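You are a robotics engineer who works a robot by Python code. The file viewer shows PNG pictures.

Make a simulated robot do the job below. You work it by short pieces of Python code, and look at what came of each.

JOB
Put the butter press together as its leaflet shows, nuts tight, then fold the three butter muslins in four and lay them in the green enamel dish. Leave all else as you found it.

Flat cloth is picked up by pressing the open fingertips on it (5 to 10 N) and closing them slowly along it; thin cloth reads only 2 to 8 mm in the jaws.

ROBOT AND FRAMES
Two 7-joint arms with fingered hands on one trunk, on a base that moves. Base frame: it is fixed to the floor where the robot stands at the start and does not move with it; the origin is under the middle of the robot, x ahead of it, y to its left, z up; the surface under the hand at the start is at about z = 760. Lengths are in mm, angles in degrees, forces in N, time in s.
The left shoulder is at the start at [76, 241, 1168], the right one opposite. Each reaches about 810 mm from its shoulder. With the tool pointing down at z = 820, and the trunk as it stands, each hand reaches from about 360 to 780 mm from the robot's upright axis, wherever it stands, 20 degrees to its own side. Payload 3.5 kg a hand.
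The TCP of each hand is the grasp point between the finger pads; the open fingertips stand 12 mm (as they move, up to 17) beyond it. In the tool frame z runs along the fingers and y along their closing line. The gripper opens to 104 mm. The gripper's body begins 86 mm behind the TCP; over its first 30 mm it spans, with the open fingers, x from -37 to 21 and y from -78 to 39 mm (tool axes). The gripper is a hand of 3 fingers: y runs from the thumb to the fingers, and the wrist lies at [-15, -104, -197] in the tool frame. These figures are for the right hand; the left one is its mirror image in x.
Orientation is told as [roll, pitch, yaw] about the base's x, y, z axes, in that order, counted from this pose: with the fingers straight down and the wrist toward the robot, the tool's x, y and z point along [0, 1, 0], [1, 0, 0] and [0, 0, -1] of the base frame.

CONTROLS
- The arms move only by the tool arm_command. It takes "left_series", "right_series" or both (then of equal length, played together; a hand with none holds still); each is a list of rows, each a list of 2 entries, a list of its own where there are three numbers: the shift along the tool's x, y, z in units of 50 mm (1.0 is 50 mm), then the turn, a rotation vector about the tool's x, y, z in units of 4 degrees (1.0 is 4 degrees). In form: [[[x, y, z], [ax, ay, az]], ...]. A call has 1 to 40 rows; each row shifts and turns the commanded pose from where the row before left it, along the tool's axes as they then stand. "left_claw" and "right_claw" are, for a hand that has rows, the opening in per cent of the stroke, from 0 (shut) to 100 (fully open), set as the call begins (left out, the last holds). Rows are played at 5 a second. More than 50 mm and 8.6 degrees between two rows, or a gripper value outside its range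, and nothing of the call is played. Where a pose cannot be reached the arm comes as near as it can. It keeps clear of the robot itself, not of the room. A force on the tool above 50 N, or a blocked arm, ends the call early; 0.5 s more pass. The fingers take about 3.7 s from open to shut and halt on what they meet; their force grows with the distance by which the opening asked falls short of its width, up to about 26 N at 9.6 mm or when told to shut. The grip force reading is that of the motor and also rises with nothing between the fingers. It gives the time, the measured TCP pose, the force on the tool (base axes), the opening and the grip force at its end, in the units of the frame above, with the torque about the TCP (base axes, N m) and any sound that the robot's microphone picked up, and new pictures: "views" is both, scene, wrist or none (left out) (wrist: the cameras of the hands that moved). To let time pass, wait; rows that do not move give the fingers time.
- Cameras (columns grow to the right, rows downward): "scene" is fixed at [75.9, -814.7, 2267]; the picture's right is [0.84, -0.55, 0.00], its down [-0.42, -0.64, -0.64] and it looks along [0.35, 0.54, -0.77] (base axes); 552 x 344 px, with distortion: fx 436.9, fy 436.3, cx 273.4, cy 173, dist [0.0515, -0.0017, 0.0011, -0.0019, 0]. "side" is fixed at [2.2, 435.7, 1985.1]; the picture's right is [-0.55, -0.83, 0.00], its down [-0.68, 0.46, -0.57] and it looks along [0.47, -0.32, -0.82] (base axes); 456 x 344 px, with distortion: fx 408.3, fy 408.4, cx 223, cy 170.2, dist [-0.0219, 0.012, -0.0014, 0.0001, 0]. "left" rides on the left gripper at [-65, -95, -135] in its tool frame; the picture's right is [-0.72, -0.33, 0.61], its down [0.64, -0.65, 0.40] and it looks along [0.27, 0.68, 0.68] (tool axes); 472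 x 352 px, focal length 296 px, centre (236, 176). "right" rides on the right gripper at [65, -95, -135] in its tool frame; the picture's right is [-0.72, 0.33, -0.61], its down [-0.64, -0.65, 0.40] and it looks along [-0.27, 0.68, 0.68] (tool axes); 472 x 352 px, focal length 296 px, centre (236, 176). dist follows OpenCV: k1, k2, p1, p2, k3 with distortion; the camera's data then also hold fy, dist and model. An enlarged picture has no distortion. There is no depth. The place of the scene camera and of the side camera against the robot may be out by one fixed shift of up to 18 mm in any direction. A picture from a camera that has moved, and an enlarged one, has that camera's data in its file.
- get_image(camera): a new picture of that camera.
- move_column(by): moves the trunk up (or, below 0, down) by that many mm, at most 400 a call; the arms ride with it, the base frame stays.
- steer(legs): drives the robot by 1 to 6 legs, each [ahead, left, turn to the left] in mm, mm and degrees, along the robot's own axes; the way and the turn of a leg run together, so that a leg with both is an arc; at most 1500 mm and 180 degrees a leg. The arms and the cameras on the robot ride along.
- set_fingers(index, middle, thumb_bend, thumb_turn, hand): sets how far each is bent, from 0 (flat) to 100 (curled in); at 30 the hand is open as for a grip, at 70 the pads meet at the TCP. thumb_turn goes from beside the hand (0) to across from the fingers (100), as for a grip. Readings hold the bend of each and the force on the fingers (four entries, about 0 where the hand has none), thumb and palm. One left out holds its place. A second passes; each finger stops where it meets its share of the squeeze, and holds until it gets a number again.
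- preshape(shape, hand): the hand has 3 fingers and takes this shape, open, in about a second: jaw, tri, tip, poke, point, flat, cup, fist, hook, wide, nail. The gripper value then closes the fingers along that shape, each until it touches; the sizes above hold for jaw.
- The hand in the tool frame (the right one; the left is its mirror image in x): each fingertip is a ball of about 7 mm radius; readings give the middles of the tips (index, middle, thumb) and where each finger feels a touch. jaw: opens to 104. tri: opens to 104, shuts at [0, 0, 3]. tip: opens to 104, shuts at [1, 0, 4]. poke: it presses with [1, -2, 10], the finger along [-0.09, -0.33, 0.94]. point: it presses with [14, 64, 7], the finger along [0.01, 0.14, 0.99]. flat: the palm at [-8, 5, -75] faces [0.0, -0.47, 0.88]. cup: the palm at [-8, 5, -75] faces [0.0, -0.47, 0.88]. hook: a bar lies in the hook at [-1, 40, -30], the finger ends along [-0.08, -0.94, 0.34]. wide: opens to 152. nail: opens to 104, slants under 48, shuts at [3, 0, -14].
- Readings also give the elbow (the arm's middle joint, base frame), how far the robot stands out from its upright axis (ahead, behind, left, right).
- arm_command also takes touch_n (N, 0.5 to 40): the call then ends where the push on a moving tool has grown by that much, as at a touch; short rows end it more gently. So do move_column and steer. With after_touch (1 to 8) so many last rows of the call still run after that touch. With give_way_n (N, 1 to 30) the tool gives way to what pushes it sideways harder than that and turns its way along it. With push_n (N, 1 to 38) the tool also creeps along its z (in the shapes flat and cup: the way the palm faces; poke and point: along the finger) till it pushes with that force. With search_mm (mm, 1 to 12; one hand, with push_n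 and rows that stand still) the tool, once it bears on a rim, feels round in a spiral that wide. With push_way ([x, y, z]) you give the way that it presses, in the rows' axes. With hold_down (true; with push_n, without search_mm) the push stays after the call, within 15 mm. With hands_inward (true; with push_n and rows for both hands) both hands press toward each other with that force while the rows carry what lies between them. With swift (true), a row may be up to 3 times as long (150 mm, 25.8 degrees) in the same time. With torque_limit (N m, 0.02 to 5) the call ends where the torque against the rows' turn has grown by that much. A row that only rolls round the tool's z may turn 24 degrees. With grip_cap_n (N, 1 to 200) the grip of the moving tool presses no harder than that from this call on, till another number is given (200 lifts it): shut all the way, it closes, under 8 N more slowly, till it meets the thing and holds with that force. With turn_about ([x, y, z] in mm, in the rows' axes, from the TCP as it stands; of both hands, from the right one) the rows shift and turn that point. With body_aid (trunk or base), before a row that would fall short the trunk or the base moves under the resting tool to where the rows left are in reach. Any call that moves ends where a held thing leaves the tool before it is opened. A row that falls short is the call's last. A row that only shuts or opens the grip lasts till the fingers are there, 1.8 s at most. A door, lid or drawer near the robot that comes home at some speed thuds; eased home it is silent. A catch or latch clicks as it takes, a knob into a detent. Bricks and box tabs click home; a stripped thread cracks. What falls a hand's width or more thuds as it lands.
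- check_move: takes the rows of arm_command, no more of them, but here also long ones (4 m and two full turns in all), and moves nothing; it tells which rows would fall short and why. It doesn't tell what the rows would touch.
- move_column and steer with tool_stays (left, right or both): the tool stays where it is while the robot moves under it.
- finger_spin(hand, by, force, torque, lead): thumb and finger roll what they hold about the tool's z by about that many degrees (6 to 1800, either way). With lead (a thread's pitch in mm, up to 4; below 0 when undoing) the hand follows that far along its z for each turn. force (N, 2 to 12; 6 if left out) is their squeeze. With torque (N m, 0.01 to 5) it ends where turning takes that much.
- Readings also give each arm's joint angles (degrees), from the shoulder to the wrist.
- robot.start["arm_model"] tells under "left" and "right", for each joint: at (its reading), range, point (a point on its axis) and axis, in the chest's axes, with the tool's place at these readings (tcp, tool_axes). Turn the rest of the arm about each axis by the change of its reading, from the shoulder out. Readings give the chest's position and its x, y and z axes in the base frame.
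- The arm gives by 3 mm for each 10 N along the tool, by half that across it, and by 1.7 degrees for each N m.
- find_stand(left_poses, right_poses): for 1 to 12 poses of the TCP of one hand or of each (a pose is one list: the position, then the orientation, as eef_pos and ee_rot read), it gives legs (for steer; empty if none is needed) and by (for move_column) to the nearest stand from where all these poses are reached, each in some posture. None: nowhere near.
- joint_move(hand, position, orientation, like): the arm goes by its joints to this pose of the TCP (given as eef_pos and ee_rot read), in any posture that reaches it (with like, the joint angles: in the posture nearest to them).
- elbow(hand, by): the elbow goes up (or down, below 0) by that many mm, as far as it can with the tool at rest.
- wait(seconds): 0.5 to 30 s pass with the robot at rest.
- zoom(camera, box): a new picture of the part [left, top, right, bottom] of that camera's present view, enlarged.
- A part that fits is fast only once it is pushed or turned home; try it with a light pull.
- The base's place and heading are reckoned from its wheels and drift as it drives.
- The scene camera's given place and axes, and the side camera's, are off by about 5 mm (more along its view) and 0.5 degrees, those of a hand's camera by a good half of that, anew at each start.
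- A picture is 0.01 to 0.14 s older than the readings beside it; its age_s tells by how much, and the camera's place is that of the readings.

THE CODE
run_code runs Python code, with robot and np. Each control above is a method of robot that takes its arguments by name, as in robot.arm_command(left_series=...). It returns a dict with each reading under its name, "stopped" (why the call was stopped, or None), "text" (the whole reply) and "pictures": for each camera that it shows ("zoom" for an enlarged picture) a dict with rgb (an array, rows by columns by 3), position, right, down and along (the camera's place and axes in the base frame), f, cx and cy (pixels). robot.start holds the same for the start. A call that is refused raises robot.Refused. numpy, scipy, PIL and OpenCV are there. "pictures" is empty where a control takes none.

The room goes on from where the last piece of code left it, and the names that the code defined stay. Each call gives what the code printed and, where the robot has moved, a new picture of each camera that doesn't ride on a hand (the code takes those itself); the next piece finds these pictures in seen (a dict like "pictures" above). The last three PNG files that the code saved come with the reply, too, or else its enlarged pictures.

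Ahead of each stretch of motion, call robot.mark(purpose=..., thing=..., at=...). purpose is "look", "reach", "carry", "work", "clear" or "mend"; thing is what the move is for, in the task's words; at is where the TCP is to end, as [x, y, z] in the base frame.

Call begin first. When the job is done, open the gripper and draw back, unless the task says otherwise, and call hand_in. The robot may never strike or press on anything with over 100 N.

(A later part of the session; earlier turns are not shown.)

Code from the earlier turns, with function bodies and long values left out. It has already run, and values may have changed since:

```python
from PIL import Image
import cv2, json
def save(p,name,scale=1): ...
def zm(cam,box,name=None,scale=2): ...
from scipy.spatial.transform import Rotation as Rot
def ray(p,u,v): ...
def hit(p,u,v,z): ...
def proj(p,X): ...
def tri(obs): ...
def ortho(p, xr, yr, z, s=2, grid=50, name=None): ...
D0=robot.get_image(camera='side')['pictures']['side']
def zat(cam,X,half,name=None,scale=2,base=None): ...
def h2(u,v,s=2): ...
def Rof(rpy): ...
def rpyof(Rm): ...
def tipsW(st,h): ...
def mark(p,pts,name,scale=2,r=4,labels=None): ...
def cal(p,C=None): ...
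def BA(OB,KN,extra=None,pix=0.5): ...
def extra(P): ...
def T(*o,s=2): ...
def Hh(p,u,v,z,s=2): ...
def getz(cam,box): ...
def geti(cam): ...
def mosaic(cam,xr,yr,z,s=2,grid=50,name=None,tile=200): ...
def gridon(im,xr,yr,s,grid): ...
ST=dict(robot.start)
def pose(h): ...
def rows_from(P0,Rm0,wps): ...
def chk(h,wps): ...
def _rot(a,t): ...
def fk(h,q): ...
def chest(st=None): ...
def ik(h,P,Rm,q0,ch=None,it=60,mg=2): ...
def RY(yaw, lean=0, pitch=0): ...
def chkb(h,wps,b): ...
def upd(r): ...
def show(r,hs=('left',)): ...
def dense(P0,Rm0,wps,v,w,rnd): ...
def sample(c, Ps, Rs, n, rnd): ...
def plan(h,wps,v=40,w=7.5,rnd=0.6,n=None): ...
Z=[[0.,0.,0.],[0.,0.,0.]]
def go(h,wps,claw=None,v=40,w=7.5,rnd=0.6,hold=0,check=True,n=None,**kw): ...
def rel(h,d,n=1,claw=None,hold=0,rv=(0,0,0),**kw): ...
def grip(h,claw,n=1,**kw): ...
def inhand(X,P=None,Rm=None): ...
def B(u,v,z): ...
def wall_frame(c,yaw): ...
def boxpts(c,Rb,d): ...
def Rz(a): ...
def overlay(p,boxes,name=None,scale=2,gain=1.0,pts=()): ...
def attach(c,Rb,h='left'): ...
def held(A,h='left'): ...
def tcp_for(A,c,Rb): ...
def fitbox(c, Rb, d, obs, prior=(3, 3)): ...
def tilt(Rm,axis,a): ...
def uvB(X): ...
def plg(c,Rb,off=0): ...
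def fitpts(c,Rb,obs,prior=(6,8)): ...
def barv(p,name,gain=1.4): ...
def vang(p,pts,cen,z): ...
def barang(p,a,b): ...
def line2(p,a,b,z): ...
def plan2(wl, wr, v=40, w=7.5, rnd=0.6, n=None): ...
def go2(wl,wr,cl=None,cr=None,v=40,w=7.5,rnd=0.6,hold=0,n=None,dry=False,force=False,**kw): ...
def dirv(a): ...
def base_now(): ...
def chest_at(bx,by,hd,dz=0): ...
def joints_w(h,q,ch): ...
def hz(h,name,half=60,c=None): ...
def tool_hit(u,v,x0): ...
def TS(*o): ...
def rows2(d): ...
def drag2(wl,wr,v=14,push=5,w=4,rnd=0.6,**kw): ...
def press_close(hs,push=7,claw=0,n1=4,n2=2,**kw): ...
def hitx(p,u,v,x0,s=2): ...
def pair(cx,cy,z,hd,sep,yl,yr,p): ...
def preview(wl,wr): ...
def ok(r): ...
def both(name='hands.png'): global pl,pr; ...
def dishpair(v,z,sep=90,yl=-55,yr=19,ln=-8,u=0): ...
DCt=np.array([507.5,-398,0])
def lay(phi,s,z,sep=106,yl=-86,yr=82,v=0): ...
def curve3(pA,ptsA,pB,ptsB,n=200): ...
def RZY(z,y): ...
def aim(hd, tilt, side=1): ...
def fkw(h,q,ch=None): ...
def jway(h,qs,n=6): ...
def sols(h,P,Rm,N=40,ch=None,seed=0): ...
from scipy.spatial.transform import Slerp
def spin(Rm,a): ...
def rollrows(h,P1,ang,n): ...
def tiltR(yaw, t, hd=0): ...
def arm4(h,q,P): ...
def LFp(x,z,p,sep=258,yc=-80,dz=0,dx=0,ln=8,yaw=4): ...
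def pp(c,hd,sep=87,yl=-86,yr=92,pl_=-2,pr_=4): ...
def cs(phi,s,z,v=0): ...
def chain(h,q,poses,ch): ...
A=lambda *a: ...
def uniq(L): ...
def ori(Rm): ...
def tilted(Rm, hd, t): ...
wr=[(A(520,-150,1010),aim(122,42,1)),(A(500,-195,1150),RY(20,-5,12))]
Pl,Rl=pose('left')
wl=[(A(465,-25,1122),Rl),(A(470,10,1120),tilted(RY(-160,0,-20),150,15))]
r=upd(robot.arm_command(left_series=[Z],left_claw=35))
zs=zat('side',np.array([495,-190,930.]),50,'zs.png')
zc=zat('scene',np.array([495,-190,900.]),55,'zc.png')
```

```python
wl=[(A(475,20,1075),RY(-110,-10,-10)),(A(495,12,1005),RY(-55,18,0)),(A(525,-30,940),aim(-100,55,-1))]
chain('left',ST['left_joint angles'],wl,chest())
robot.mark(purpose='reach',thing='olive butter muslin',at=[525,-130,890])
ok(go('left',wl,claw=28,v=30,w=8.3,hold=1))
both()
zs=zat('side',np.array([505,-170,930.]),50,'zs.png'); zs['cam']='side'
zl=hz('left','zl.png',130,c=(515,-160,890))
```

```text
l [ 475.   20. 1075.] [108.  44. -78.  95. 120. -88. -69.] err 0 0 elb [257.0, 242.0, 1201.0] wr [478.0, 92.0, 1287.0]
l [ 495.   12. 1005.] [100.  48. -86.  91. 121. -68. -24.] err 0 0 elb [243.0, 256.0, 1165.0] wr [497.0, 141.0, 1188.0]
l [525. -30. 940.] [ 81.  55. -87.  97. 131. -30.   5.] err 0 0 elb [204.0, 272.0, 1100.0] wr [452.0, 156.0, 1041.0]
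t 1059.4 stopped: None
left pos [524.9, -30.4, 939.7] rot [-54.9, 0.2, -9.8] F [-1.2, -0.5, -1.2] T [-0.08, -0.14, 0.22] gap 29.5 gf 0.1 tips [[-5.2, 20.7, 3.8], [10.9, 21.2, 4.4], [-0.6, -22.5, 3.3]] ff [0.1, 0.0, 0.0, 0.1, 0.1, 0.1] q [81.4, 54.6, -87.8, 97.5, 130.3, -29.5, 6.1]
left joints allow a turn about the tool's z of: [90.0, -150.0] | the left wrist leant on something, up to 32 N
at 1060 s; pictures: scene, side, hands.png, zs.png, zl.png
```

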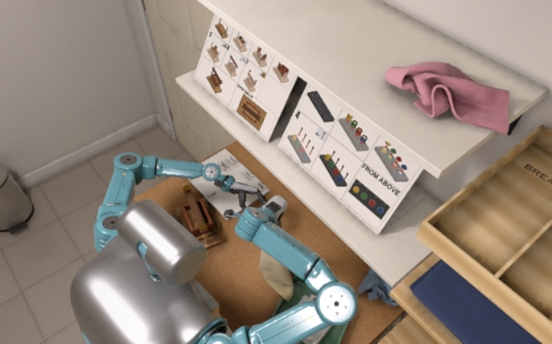

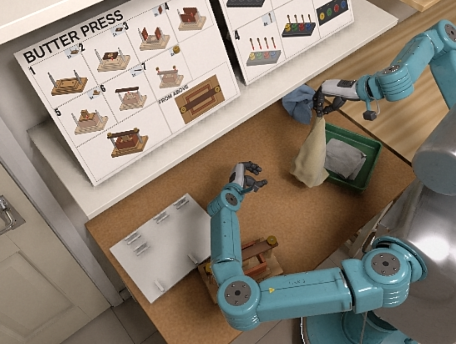

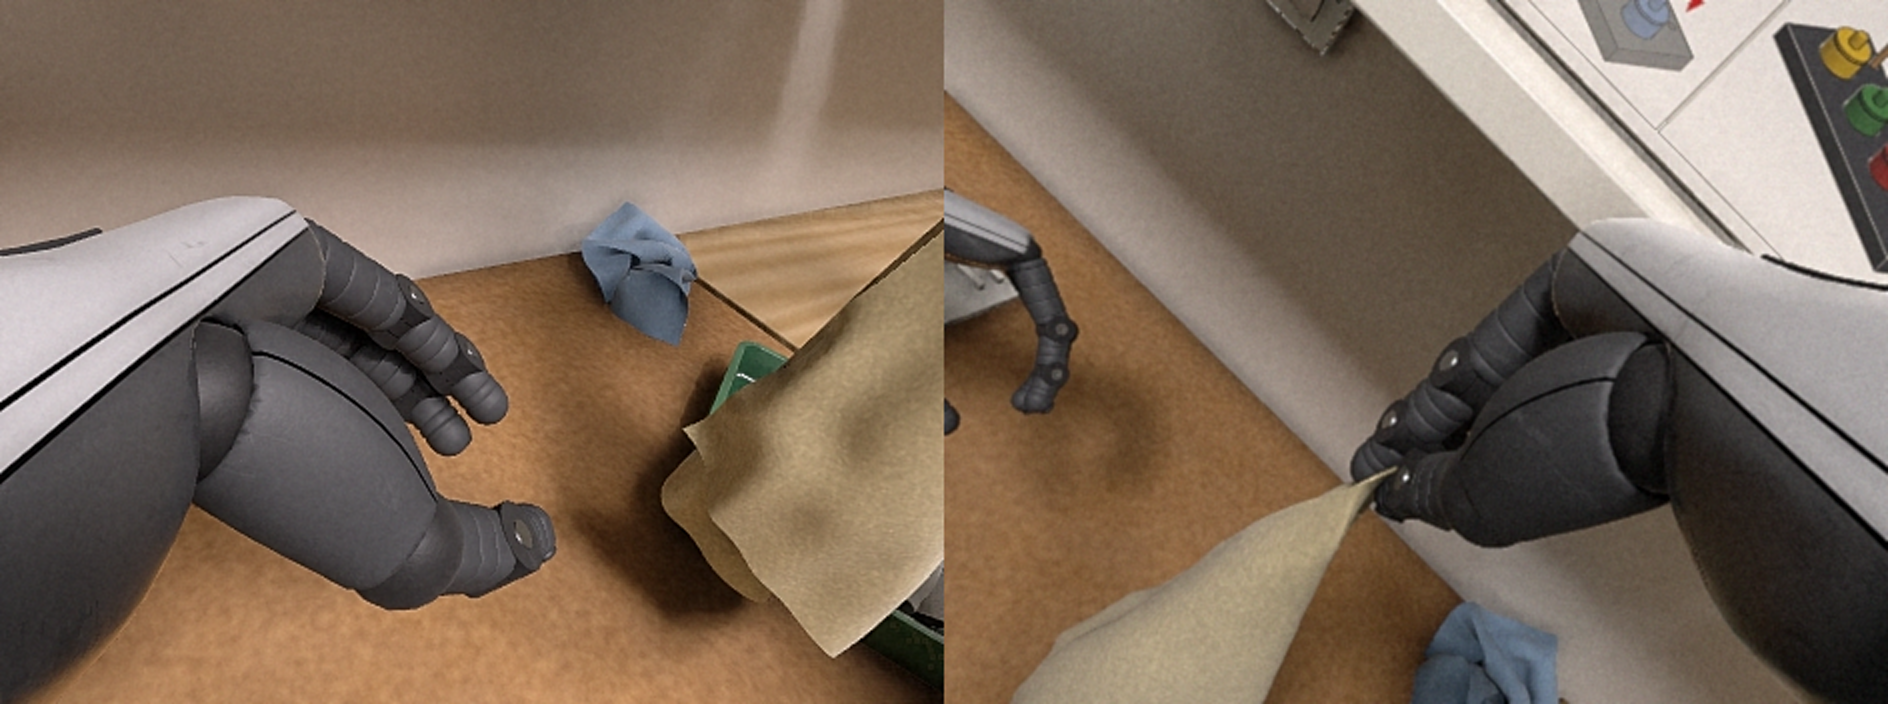

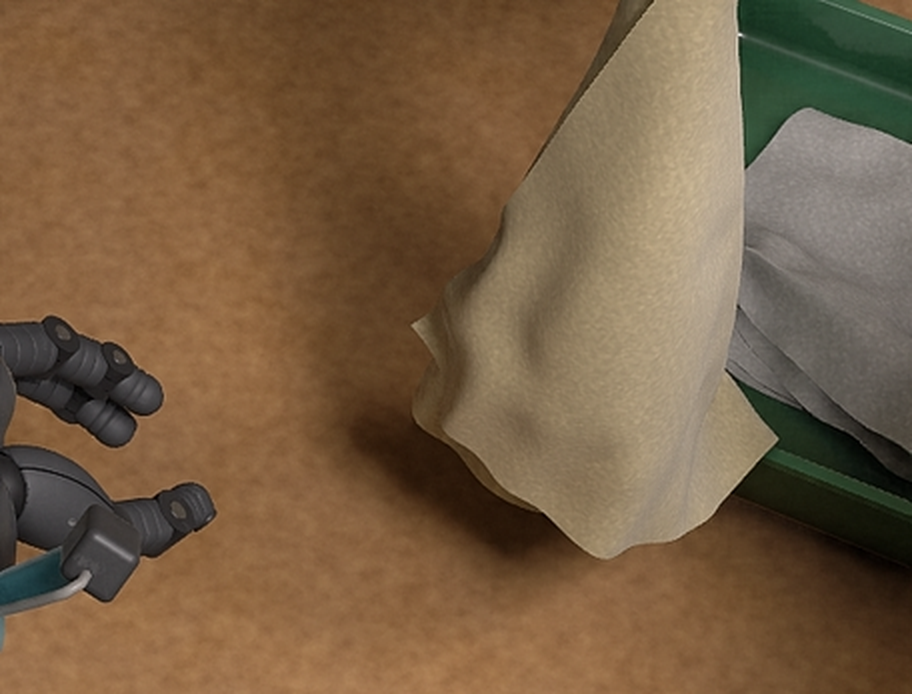

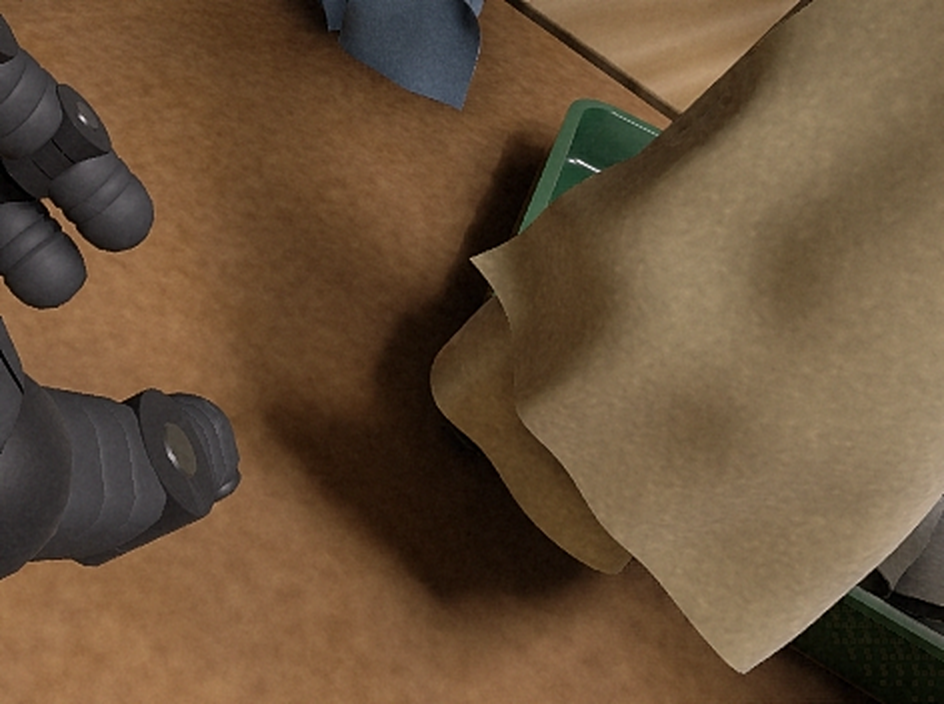

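```python
def d_shelf(p):
    dx=(542.4-0.094*p[1]-p[0])*0.9956; dz=1218-p[2]
    if p[2]>1245: return dx+min(30,(p[2]-1245)*0.3)
    if dx<=0: return dz
    return dx if dz<=0 else float(np.hypot(dx,dz))
def d_press(p):
    c=A(366,145,0); u=dirv(81.7); v=dirv(-8.3); d=p-c
    a=max(abs(d@u)-118,0); 
    d1=np.linalg.norm([a,max(abs(d@v)-20,0),max(p[2]-906,0)]); d2=np.linalg.norm([max(abs(d@u)-80,0),max(abs(d@v)-48,0),max(p[2]-865,0)]); d3=np.linalg.norm([a,max(abs(d@v)-66,0),max(p[2]-790,0)])
    return min(d1,d2,d3)
def body_pts(h,q,P_,R_,ch):
    J=joints_w(h,q,ch); s=1 if h=='right' else -1
    L=[(J[3],68,'elbow'),(J[5],72,'wrist')]+[(J[3]+(J[5]-J[3])*t,52,'forearm') for t in (.25,.5,.75)]
    L+=[(P_+R_@A(s*x,y,z),r,n) for x,y,z,r,n in [(65,-95,-135,22,'cam'),(-8,-60,-140,45,'cuff'),(-8,0,-105,36,'hand'),(-3,28,-70,26,'knuckle'),(-3,35,-25,20,'finger'),(0,-45,-60,22,'thumb')]]
    return L
def clear(h,wps,ch=None,q=None,N=6,pr=True):
    ch=ch or chest(); 
    if q is None: q=ST[h+'_joint angles']; P0,R0=pose(h)
    else: P0,R0=wps[0]
    best={}
    for P1,R1 in wps:
        sl=Slerp([0,1],Rot.from_matrix([R0,R1]))
        for t in np.linspace(0,1,N+1)[1:]:
            P_=P0+(P1-P0)*t; R_=sl(t).as_matrix(); q,e,er,el=ik(h,P_,R_,q,ch)
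            if e>best.get('err',(0,))[0]: best['err']=(round(e,1),P_.round().tolist())
            for p,r,n in body_pts(h,q,P_,R_,ch):
                for k,d in (('shelf',d_shelf(p)-r),('press',d_press(p)-r),('low',(p[2]-r-(801 if (abs((p-DCt)@dirv(29.2))<125+r and abs((p-DCt)@dirv(119.2))<125+r) else 760)) if n not in('finger','thumb') else 999)):
                    if d<best.get(k,(1e9,))[0]: best[k]=(round(d),n,P_.round().tolist())
        P0,R0=P1,R1
    if pr: print(h,best,q.round(0))
    return q
q=clear('left',[(A(470,10,1120),tilted(RY(-160,0,-20),150,15))]+wl,q=[113.2,37.8,-74,98,116,-103,-106])
zs0=getz('side',[0,0,300,226]); save(zs0,'zs0.png',2)
Image.fromarray(cv2.resize(D0['rgb'][0:226,0:300],(912,688),interpolation=cv2.INTER_CUBIC)).save('zs00.png')
print('C1',TS((zl,470,258),(zs,412,324)))
print('lower'); curve3(zl,[(495,290),(510,325),(514,370),(518,412),(565,470),(605,528)],zs,[(412,324),(425,342),(438,365),(441,400),(441,428),(480,465),(540,512),(600,557)])
print('upper'); curve3(zl,[(517,236),(560,200),(620,167),(690,110)],zs,[(412,324),(430,313),(445,288),(465,268),(490,250),(503,225),(505,205),(530,172)])
```

```text
left {'err': (0.0, [525.0, -30.0, 940.0]), 'shelf': (-40, 'wrist', [488.0, 15.0, 1028.0]), 'press': (77, 'wrist', [525.0, -30.0, 940.0]), 'low': (192, 'knuckle', [525.0, -30.0, 940.0])} [ 82.  55. -88.  97. 131. -29.   5.]
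C1 (array([ 543.5, -166.5,  892.6]), array([0.7, 0.7]))
lower
(495, 290) -> [429. 349.] [ 532.1 -164.6  892.6] 0.1
(510, 325) -> [439. 374.] [ 522.7 -161.8  890.6] 0.0
(514, 370) -> [441. 405.] [ 513.4 -155.9  886.8] 0.0
(518, 412) -> [445. 432.] [ 505.6 -152.5  881.8] 0.1
(565, 470) -> [479. 464.] [ 490.4 -156.2  877.4] 0.0
(605, 528) -> [516. 493.] [ 477.6 -164.9  867. ] 0.1
upper
(517, 236) -> [430. 313.] [ 536.3 -166.1  908.2] 0.4
(560, 200) -> [439. 299.] [ 531.  -162.2  926.6] 0.0
(620, 167) -> [441. 294.] [ 520.4 -150.7  949.7] 0.0
(690, 110) -> [496. 238.] [ 525.8 -178.4  955.7] 0.0
at 1060 s; pictures: zs0.png, zs00.png
```

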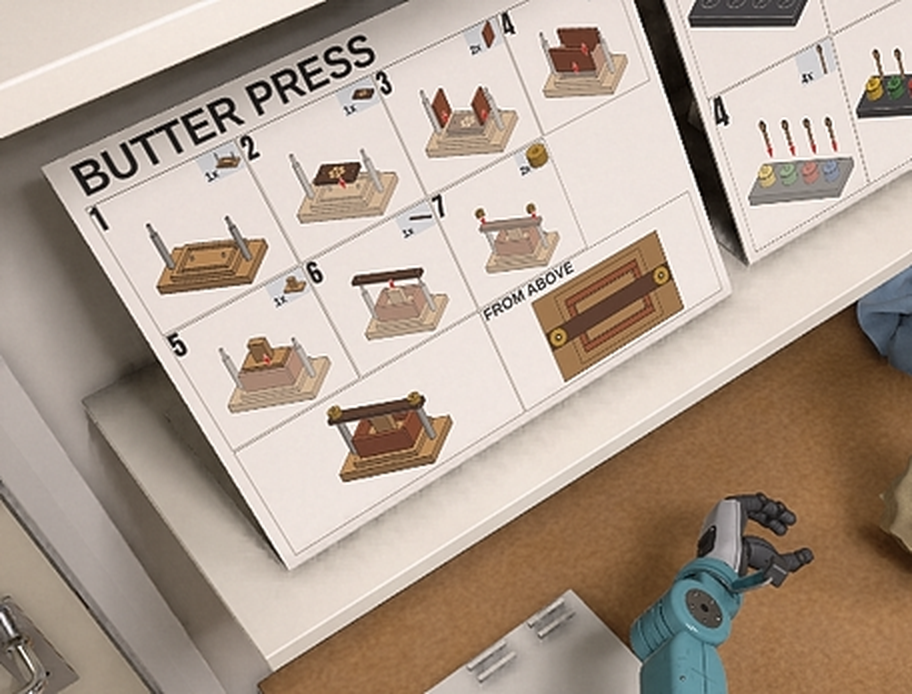

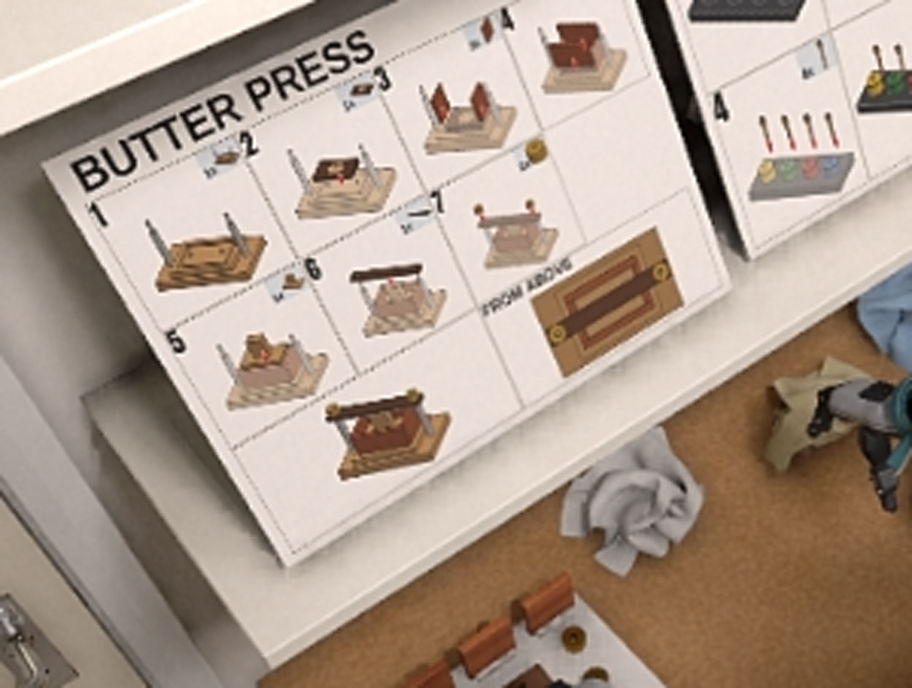

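```python
wr=[(A(495,-178,1162),RY(55,6,8)),(A(490,-165,1168),RY(92,14,2))]
wl=[(A(530,-45,938),aim(-112,58,-1)),(A(520,-55,935),aim(-122,60,-1))]
clear('right',wr); clear('left',wl+[(A(475,-125,915),aim(-122,62,-1))])
go2(wl,wr,v=25,w=6,dry=True) and None
```

```text
right {'err': (0.0, [490.0, -165.0, 1168.0]), 'shelf': (21, 'knuckle', [499.0, -192.0, 1151.0]), 'press': (328, 'finger', [490.0, -165.0, 1168.0]), 'low': (372, 'elbow', [490.0, -165.0, 1168.0])} [114.  30. -69. 106.  99. -74.  -3.]
left {'err': (0.1, [520.0, -55.0, 935.0]), 'shelf': (118, 'wrist', [529.0, -43.0, 938.0]), 'press': (59, 'forearm', [475.0, -125.0, 915.0]), 'low': (159, 'knuckle', [475.0, -125.0, 915.0])} [ 73.  41. -83.  90. 139. -44. -10.]
ok 15 rows
at 1060 s; pictures: scene, side
```

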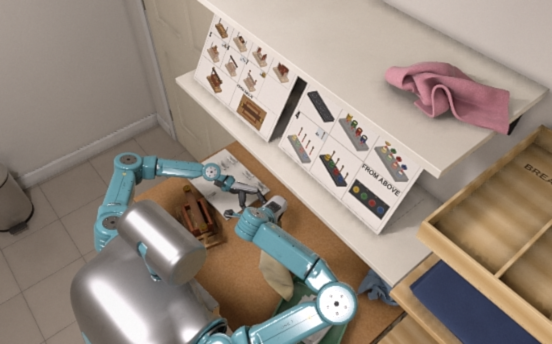

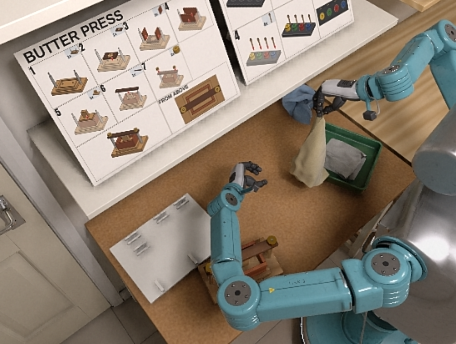

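```python
ok(go2(wl,wr,v=25,w=6.5,hold=5))
both()
zs=zat('side',np.array([485,-125,920.]),36,'zs.png'); zs['cam']='side'
zl=hz('left','zl.png',130,c=(485,-120,910))
```

```text
t 1063.6 stopped: None
left pos [519.5, -54.8, 934.8] rot [-60.0, -0.1, -32.3] F [0.3, -0.6, -0.3] T [0.04, 0.04, -0.01] gap 29.5 gf 0.0 tips [[-5.2, 20.7, 3.8], [10.9, 21.2, 4.4], [-0.6, -22.5, 3.3]] ff [0.0, 0.0, 0.1, 0.0, 0.1, 0.1] q [77.0, 39.5, -79.7, 73.5, 142.6, -59.3, -15.6]
right pos [490.3, -164.8, 1168.6] rot [-13.7, -2.1, 92.3] F [0.0, -0.4, -0.3] T [0.08, -0.02, -0.01] gap 0.0 gf 26.1 tips [[4.3, -10.9, -3.1], [-4.8, 8.8, 6.5], [-8.0, 2.6, 0.7]] ff [0.0, 0.0, 0.0, 0.0, 0.0, 0.0] q [114.5, 30.4, -69.2, 105.9, 98.7, -73.7, -2.4]
left_mean force: [-0.04, -0.77, -0.32] | right_mean force: [-0.03, -0.41, -0.04] | left joints allow a turn about the tool's z of: [50.0, -130.0] | right joints allow a turn about the tool's z of: [210.0, -140.0]
elbows [261.0, 224.0, 1070.0] [458.0, -532.0, 1242.0]
at 1064 s; pictures: scene, side, hands.png, zs.png, zl.png
```

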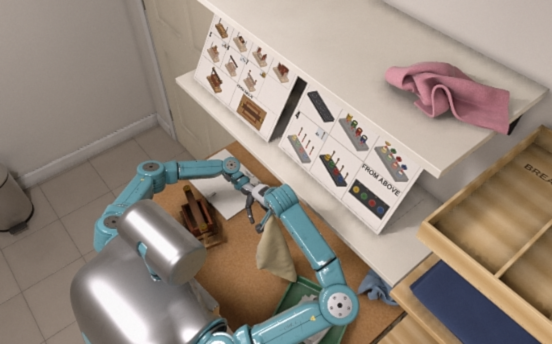

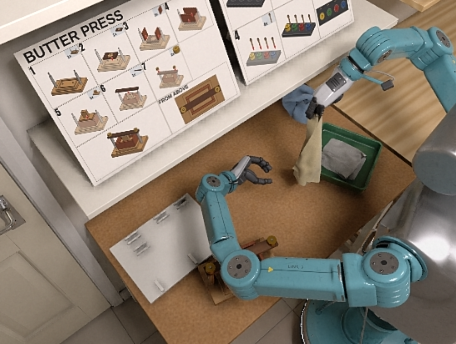

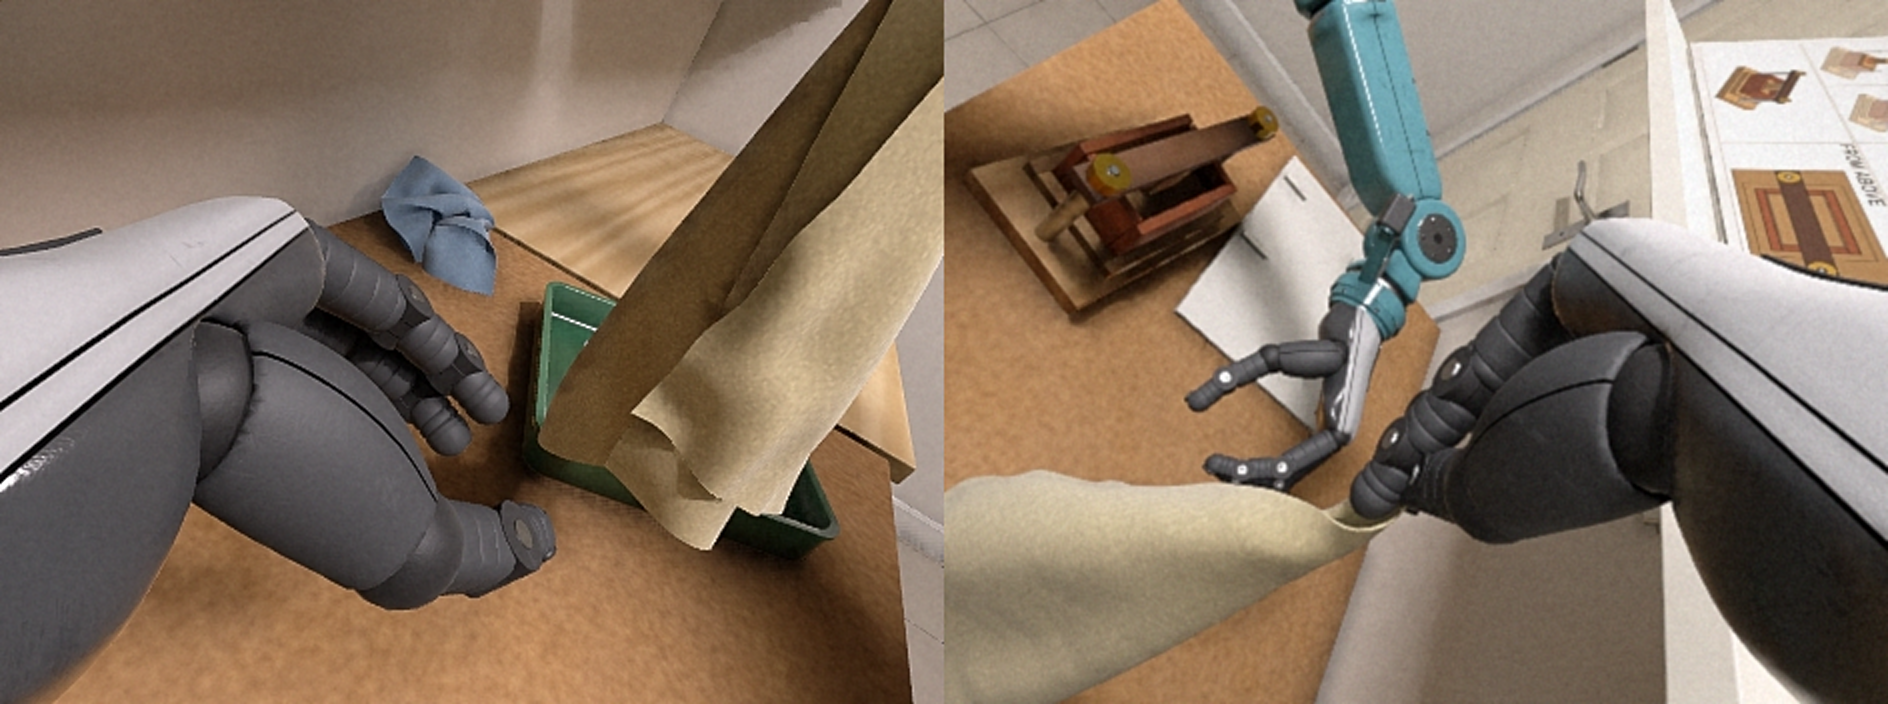

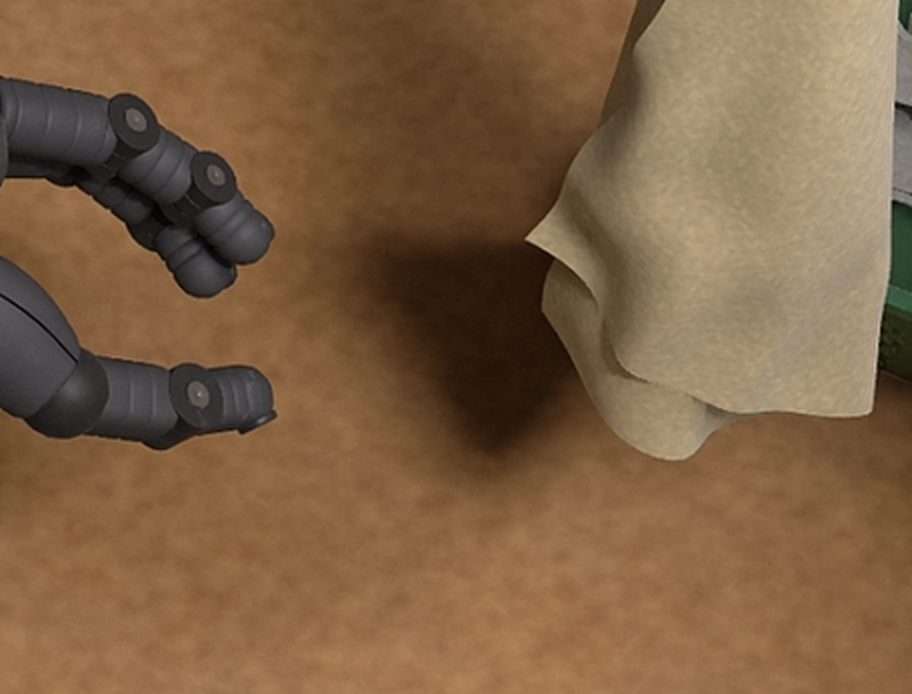

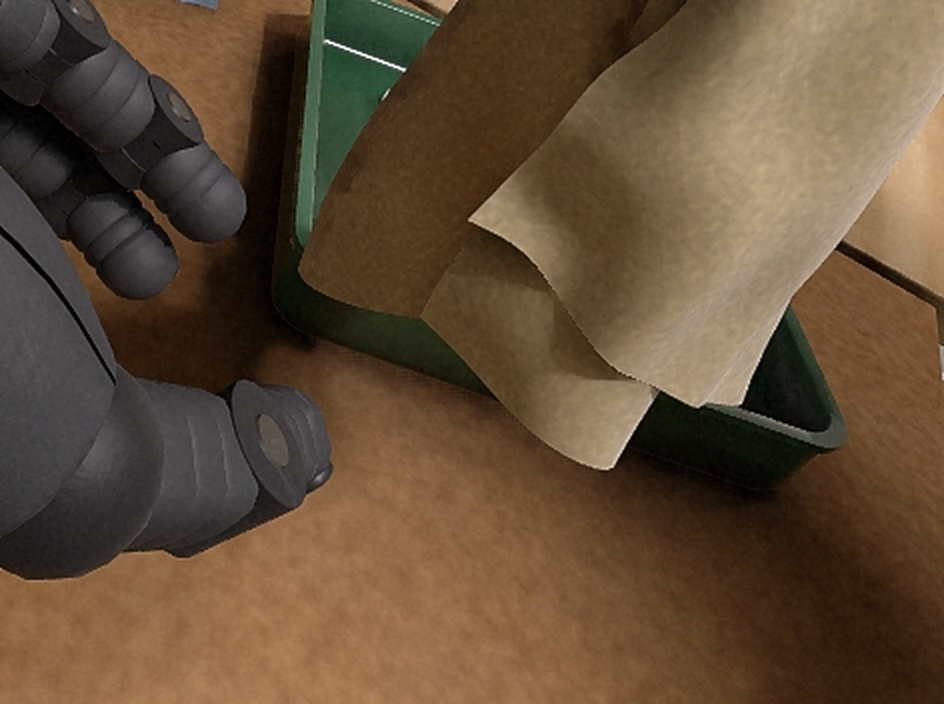

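```python
print('C1',TS((zl,469,219),(zs,526,239)))
print('lower'); curve3(zl,[(505,240),(535,265),(560,302),(590,340),(620,372)],zs,[(526,239),(550,254),(575,272),(595,298),(602,330),(615,360),(645,380),(700,402)])
print('upper'); curve3(zl,[(500,186),(545,140),(575,103),(605,70),(660,32)],zs,[(526,239),(550,213),(565,180),(585,143),(610,117),(625,80),(640,38),(662,0)])
zr=hz('right','zr.png',50)
```

```text
C1 (array([ 502.9, -139.6,  924. ]), array([0.7, 0.7]))
lower
(505, 240) -> [563. 263.] [ 493.9 -144.4  921.5] 0.1
(535, 265) -> [587. 288.] [ 485.7 -145.6  919.9] 0.0
(560, 302) -> [600. 321.] [ 477.1 -143.1  917.6] 0.0
(590, 340) -> [613. 355.] [ 467.9 -139.9  916.4] 0.1
(620, 372) -> [656. 385.] [ 458.4 -147.3  909.1] 0.0
upper
(500, 186) -> [542. 222.] [ 500.9 -141.2  933.9] 0.0
(545, 140) -> [560. 192.] [ 498.8 -142.4  948.3] 0.0
(575, 103) -> [572. 167.] [ 498.2 -144.1  958.1] 0.0
(605, 70) -> [583. 146.] [ 497.2 -145.1  967. ] 0.0
(660, 32) -> [598. 129.] [ 492.9 -143.7  979.9] 0.0
at 1064 s; pictures: zr.png
```

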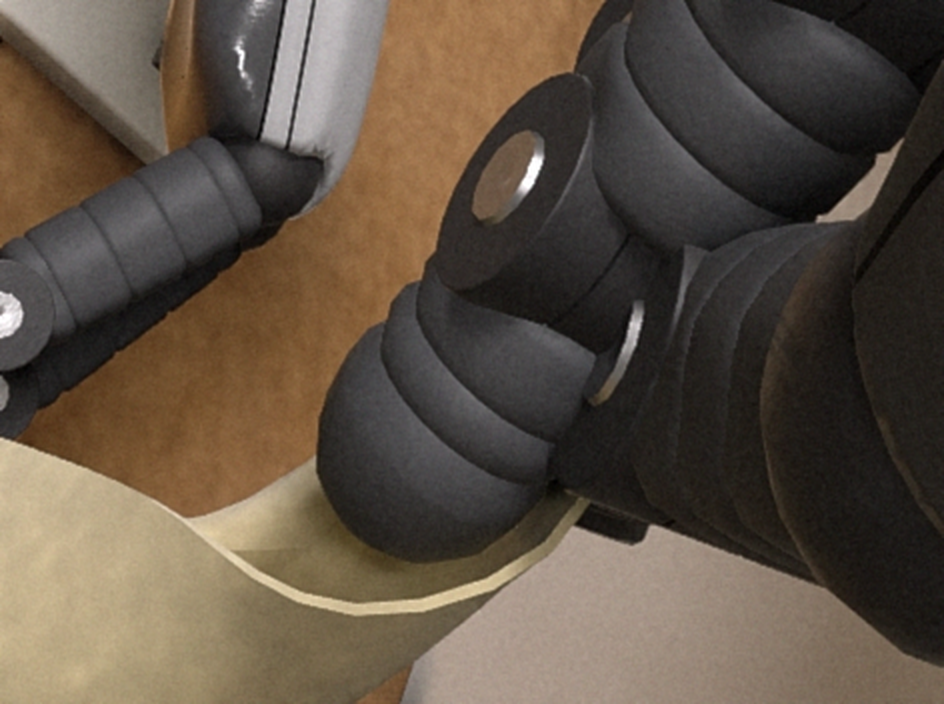

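```python
Rm=aim(-147,60,-1); P=A(488,-145.5,934)-Rm[:,2]*4
wl=[(A(533,-105,955),aim(-140,60,-1)),(P-Rm[:,2]*26,Rm),(P,Rm)]
clear('left',wl)
ok(go('left',wl,v=20,hold=1))
zs=zat('side',np.array([490,-145,935.]),26,'zs.png'); zs['cam']='side'
zl=hz('left','zl.png',80)
print(ST['right_fingertips'])
```

```text
left {'err': (0.0, [491.0, -144.0, 936.0]), 'shelf': (105, 'wrist', [533.0, -105.0, 955.0]), 'press': (90, 'forearm', [522.0, -63.0, 938.0]), 'low': (182, 'knuckle', [491.0, -144.0, 936.0])} [ 80.  19. -82.  59. 142. -77. -23.]
t 1065.7 stopped: None
left pos [491.0, -143.7, 936.3] rot [-60.0, 0.0, -57.0] F [0.4, -0.3, -0.1] T [0.02, 0.04, -0.03] gap 29.5 gf 0.1 tips [[-5.2, 20.7, 3.8], [10.9, 21.2, 4.4], [-0.6, -22.5, 3.3]] ff [0.0, 0.0, 0.0, 0.0, 0.0, 0.0] q [78.0, 19.1, -77.1, 58.9, 136.9, -78.5, -20.5]
left joints allow a turn about the tool's z of: [30.0, -130.0]
[[4.3, -10.9, -3.1], [-4.8, 8.8, 6.5], [-8.0, 2.6, 0.7]]
at 1066 s; pictures: scene, side, zs.png, zl.png
```

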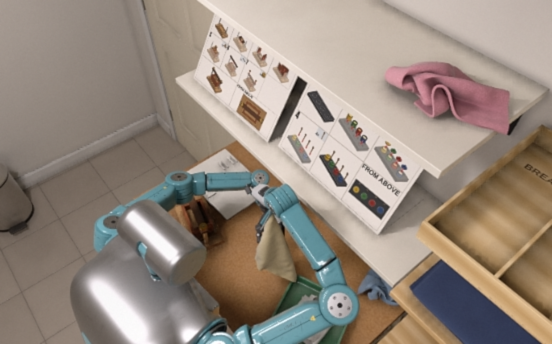

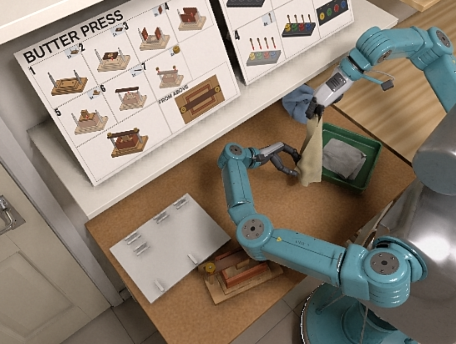

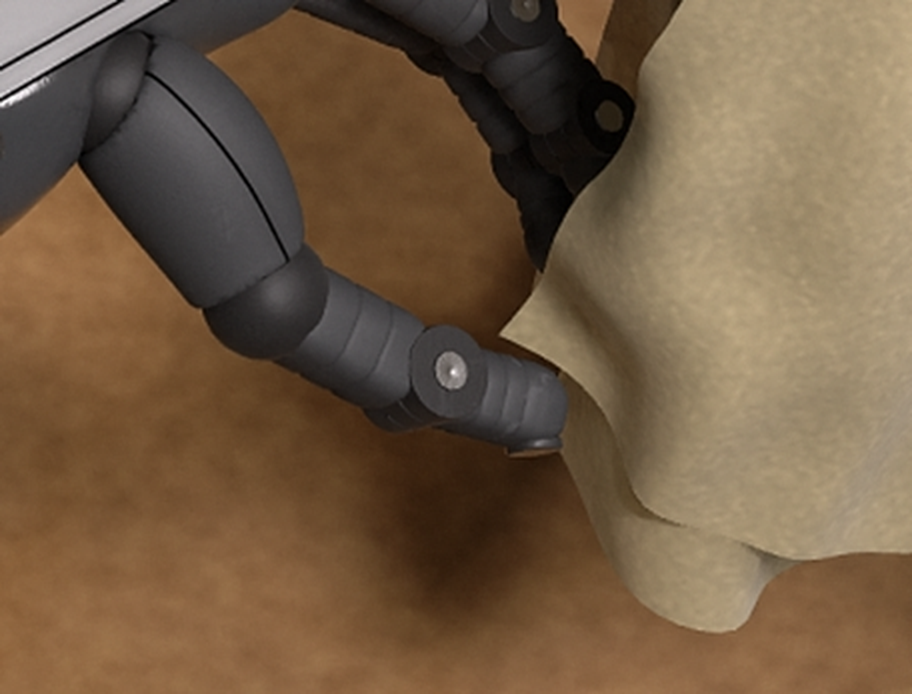

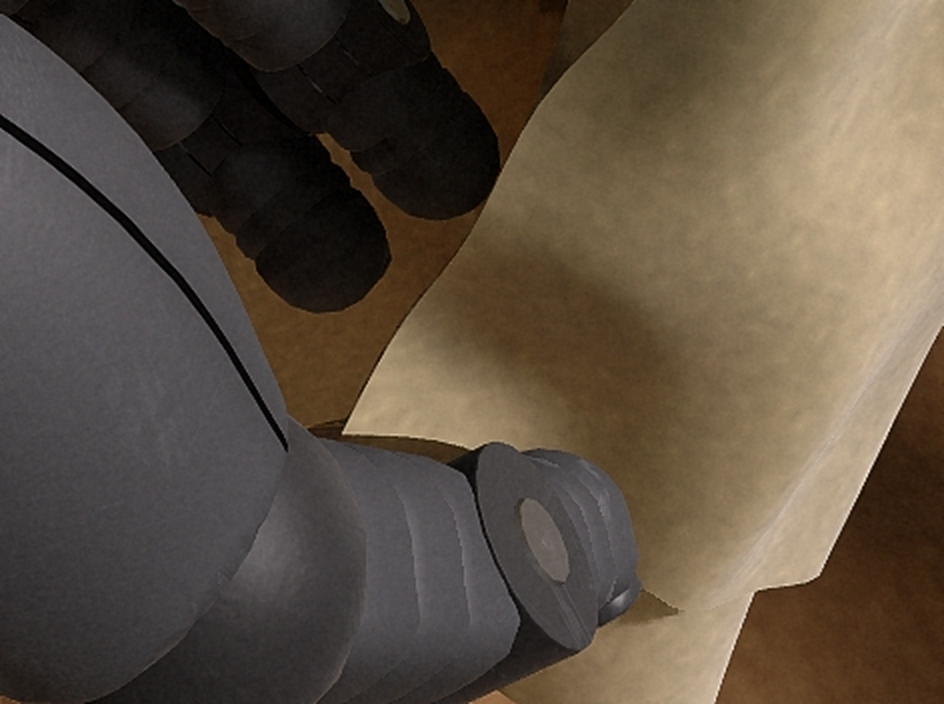

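```python
r=upd(robot.arm_command(left_series=[Z]*3,left_claw=0,grip_cap_n=12)); show(r,('left',))
zl=hz('left','zl.png',80)
wl=[(A(490,-60,985),aim(-118,38,-1)),(A(490,34,1075),RY(-2,4,8))]
wr=[(A(490,-182,1130),RY(50,5,5)),(A(490,-194,1075),RY(10,-4,8))]
clear('left',wl); clear('right',wr)
go2(wl,wr,v=25,w=6.5,dry=True) and None
```

```text
t 1068.7 stopped: None
left pos [491.1, -143.4, 936.4] rot [-60.0, 0.0, -57.0] F [0.3, -0.1, -0.1] T [0.01, 0.02, -0.02] gap 0.0 gf 11.9 tips [[-5.3, 0.2, 2.5], [12.2, 0.3, 4.4], [3.3, 0.1, 2.0]] ff [0.0, 0.1, 0.0, 0.0, 0.0, 0.1] q [78.0, 19.1, -77.1, 58.8, 137.0, -78.6, -20.6]
left_mean force: [0.09, -0.27, -0.07] | right_mean force: [-0.09, -0.39, -0.04] | left joints allow a turn about the tool's z of: [30.0, -130.0]
left {'err': (0.0, [490.0, 34.0, 1075.0]), 'shelf': (37, 'wrist', [490.0, -44.0, 1000.0]), 'press': (99, 'elbow', [491.0, -130.0, 944.0]), 'low': (194, 'knuckle', [491.0, -130.0, 944.0])} [117.  59. -91. 127.  70. -68.  62.]
right {'err': (0.0, [490.0, -194.0, 1075.0]), 'shelf': (32, 'knuckle', [490.0, -182.0, 1130.0]), 'press': (307, 'thumb', [490.0, -194.0, 1075.0]), 'low': (362, 'knuckle', [490.0, -194.0, 1075.0])} [118.  26. -87. 128.  65. -97. 105.]
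ok 16 rows
at 1071 s; pictures: scene, side, zl.png
```

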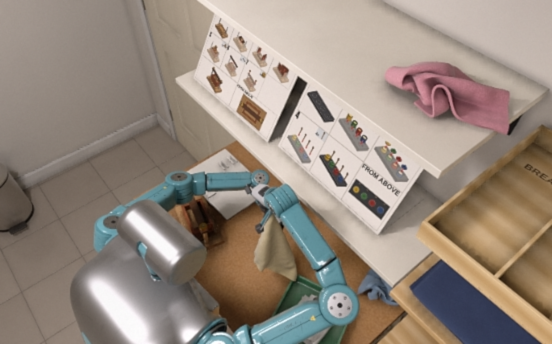

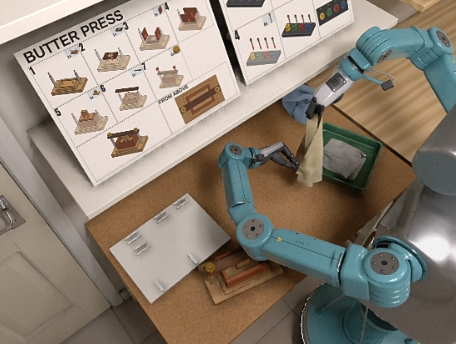

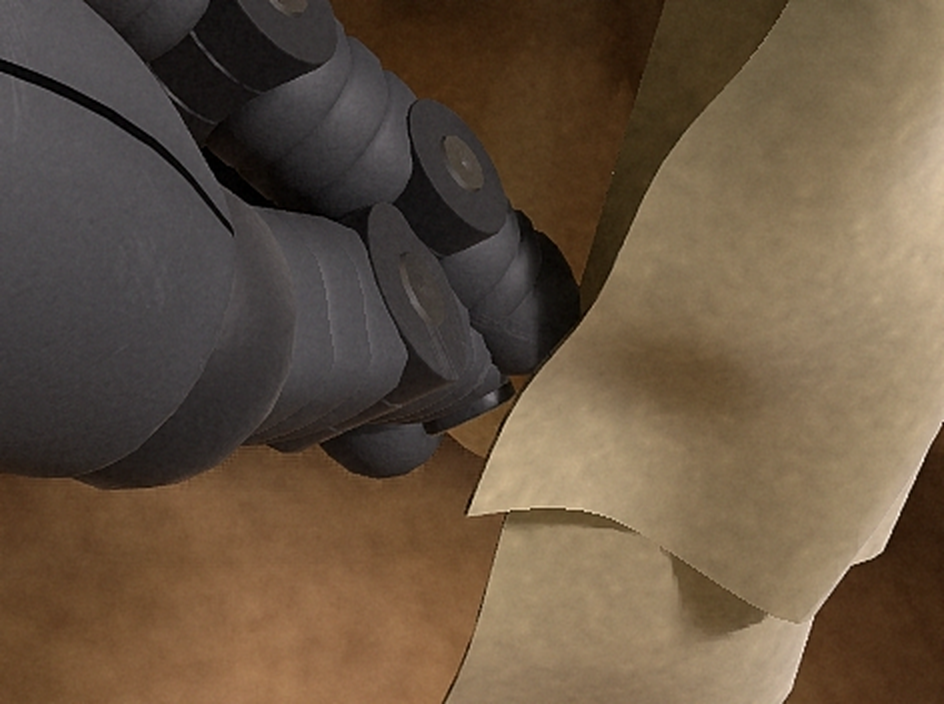

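```python
zs=zat('side',np.array([485,-150,935.]),26,'zs.png'); zs['cam']='side'
zc=zat('scene',np.array([480,-160,915.]),45,'zc.png'); zc['cam']='scene'
both()
```

```text
at 1074 s; pictures: zs.png, zc.png, hands.png
```

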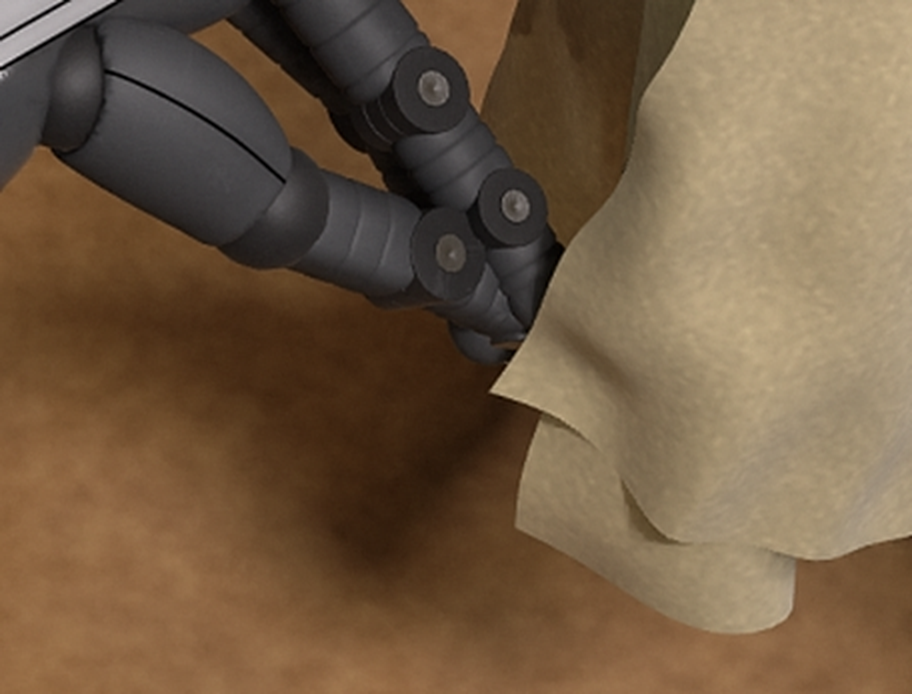

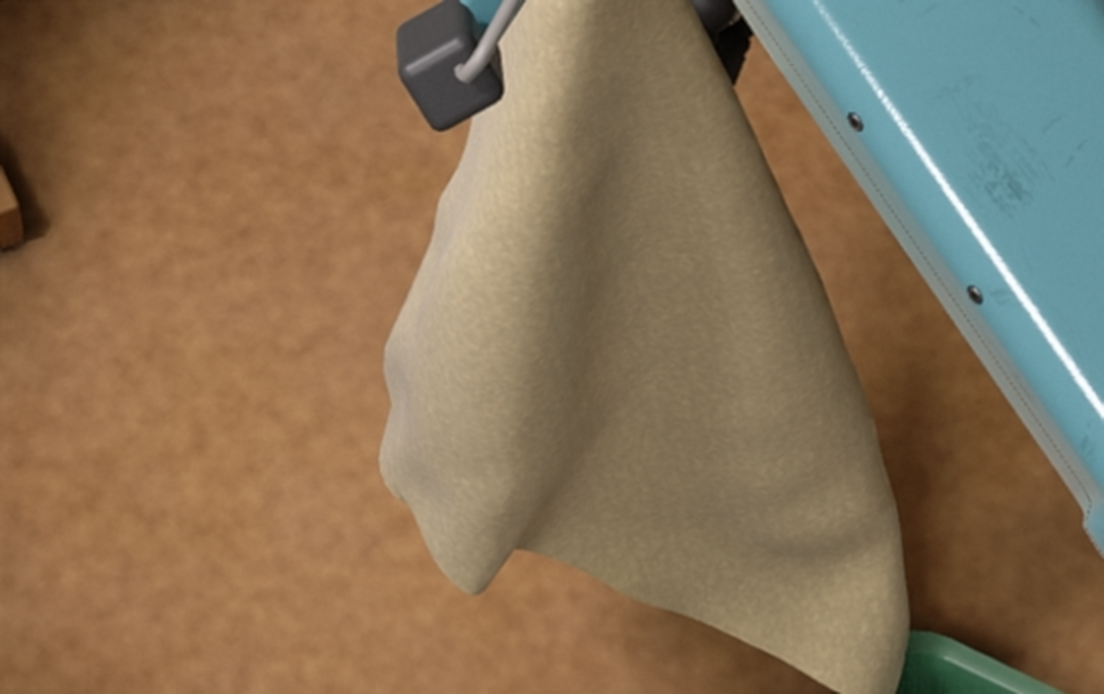

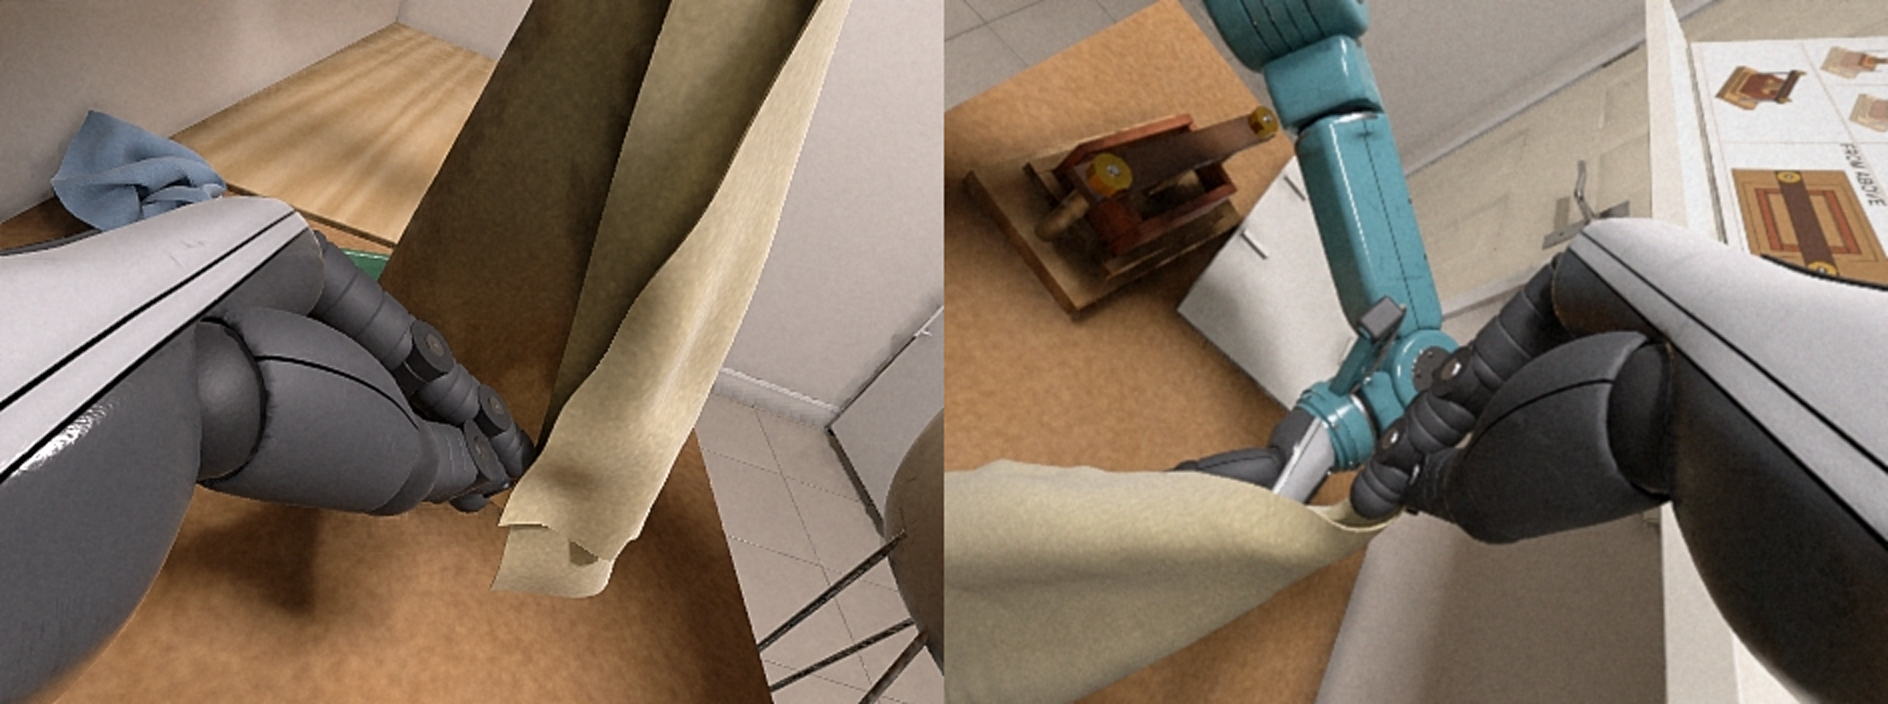

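```python
robot.mark(purpose='mend',thing='olive butter muslin',at=[485,-145,934])
P_,R_=pose('left')
ok(go('left',[(P_-R_[:,2]*20,R_),(P_-R_[:,2]*34+[0,3,-8],aim(-152,62,-1))],claw=28,v=12,hold=5))
zs=zat('side',np.array([490,-145,935.]),26,'zs.png'); zs['cam']='side'
zl=hz('left','zl.png',100,c=(490,-143,930))
print(ST['right_fingertips'])
```

```text
t 1077.2 stopped: None
left pos [515.4, -124.1, 945.2] rot [-61.9, 0.0, -62.2] F [0.7, -1.2, 0.0] T [0.05, 0.02, -0.16] gap 28.1 gf 0.0 tips [[-5.7, 21.6, 3.8], [11.7, 21.7, 3.4], [0.5, -23.4, 3.7]] ff [0.0, 0.0, 0.0, 0.0, 0.1, 0.0] q [82.2, 6.1, -76.4, 29.5, 137.6, -96.9, -30.7]
left_mean force: [0.29, -1.03, -0.04] | right_mean force: [-0.21, 0.07, -0.02] | left joints allow a turn about the tool's z of: [0.0, -110.0]
[[4.3, -10.9, -3.1], [-4.8, 8.8, 6.5], [-8.0, 2.6, 0.7]]
at 1077 s; pictures: scene, side, zs.png, zl.png
```

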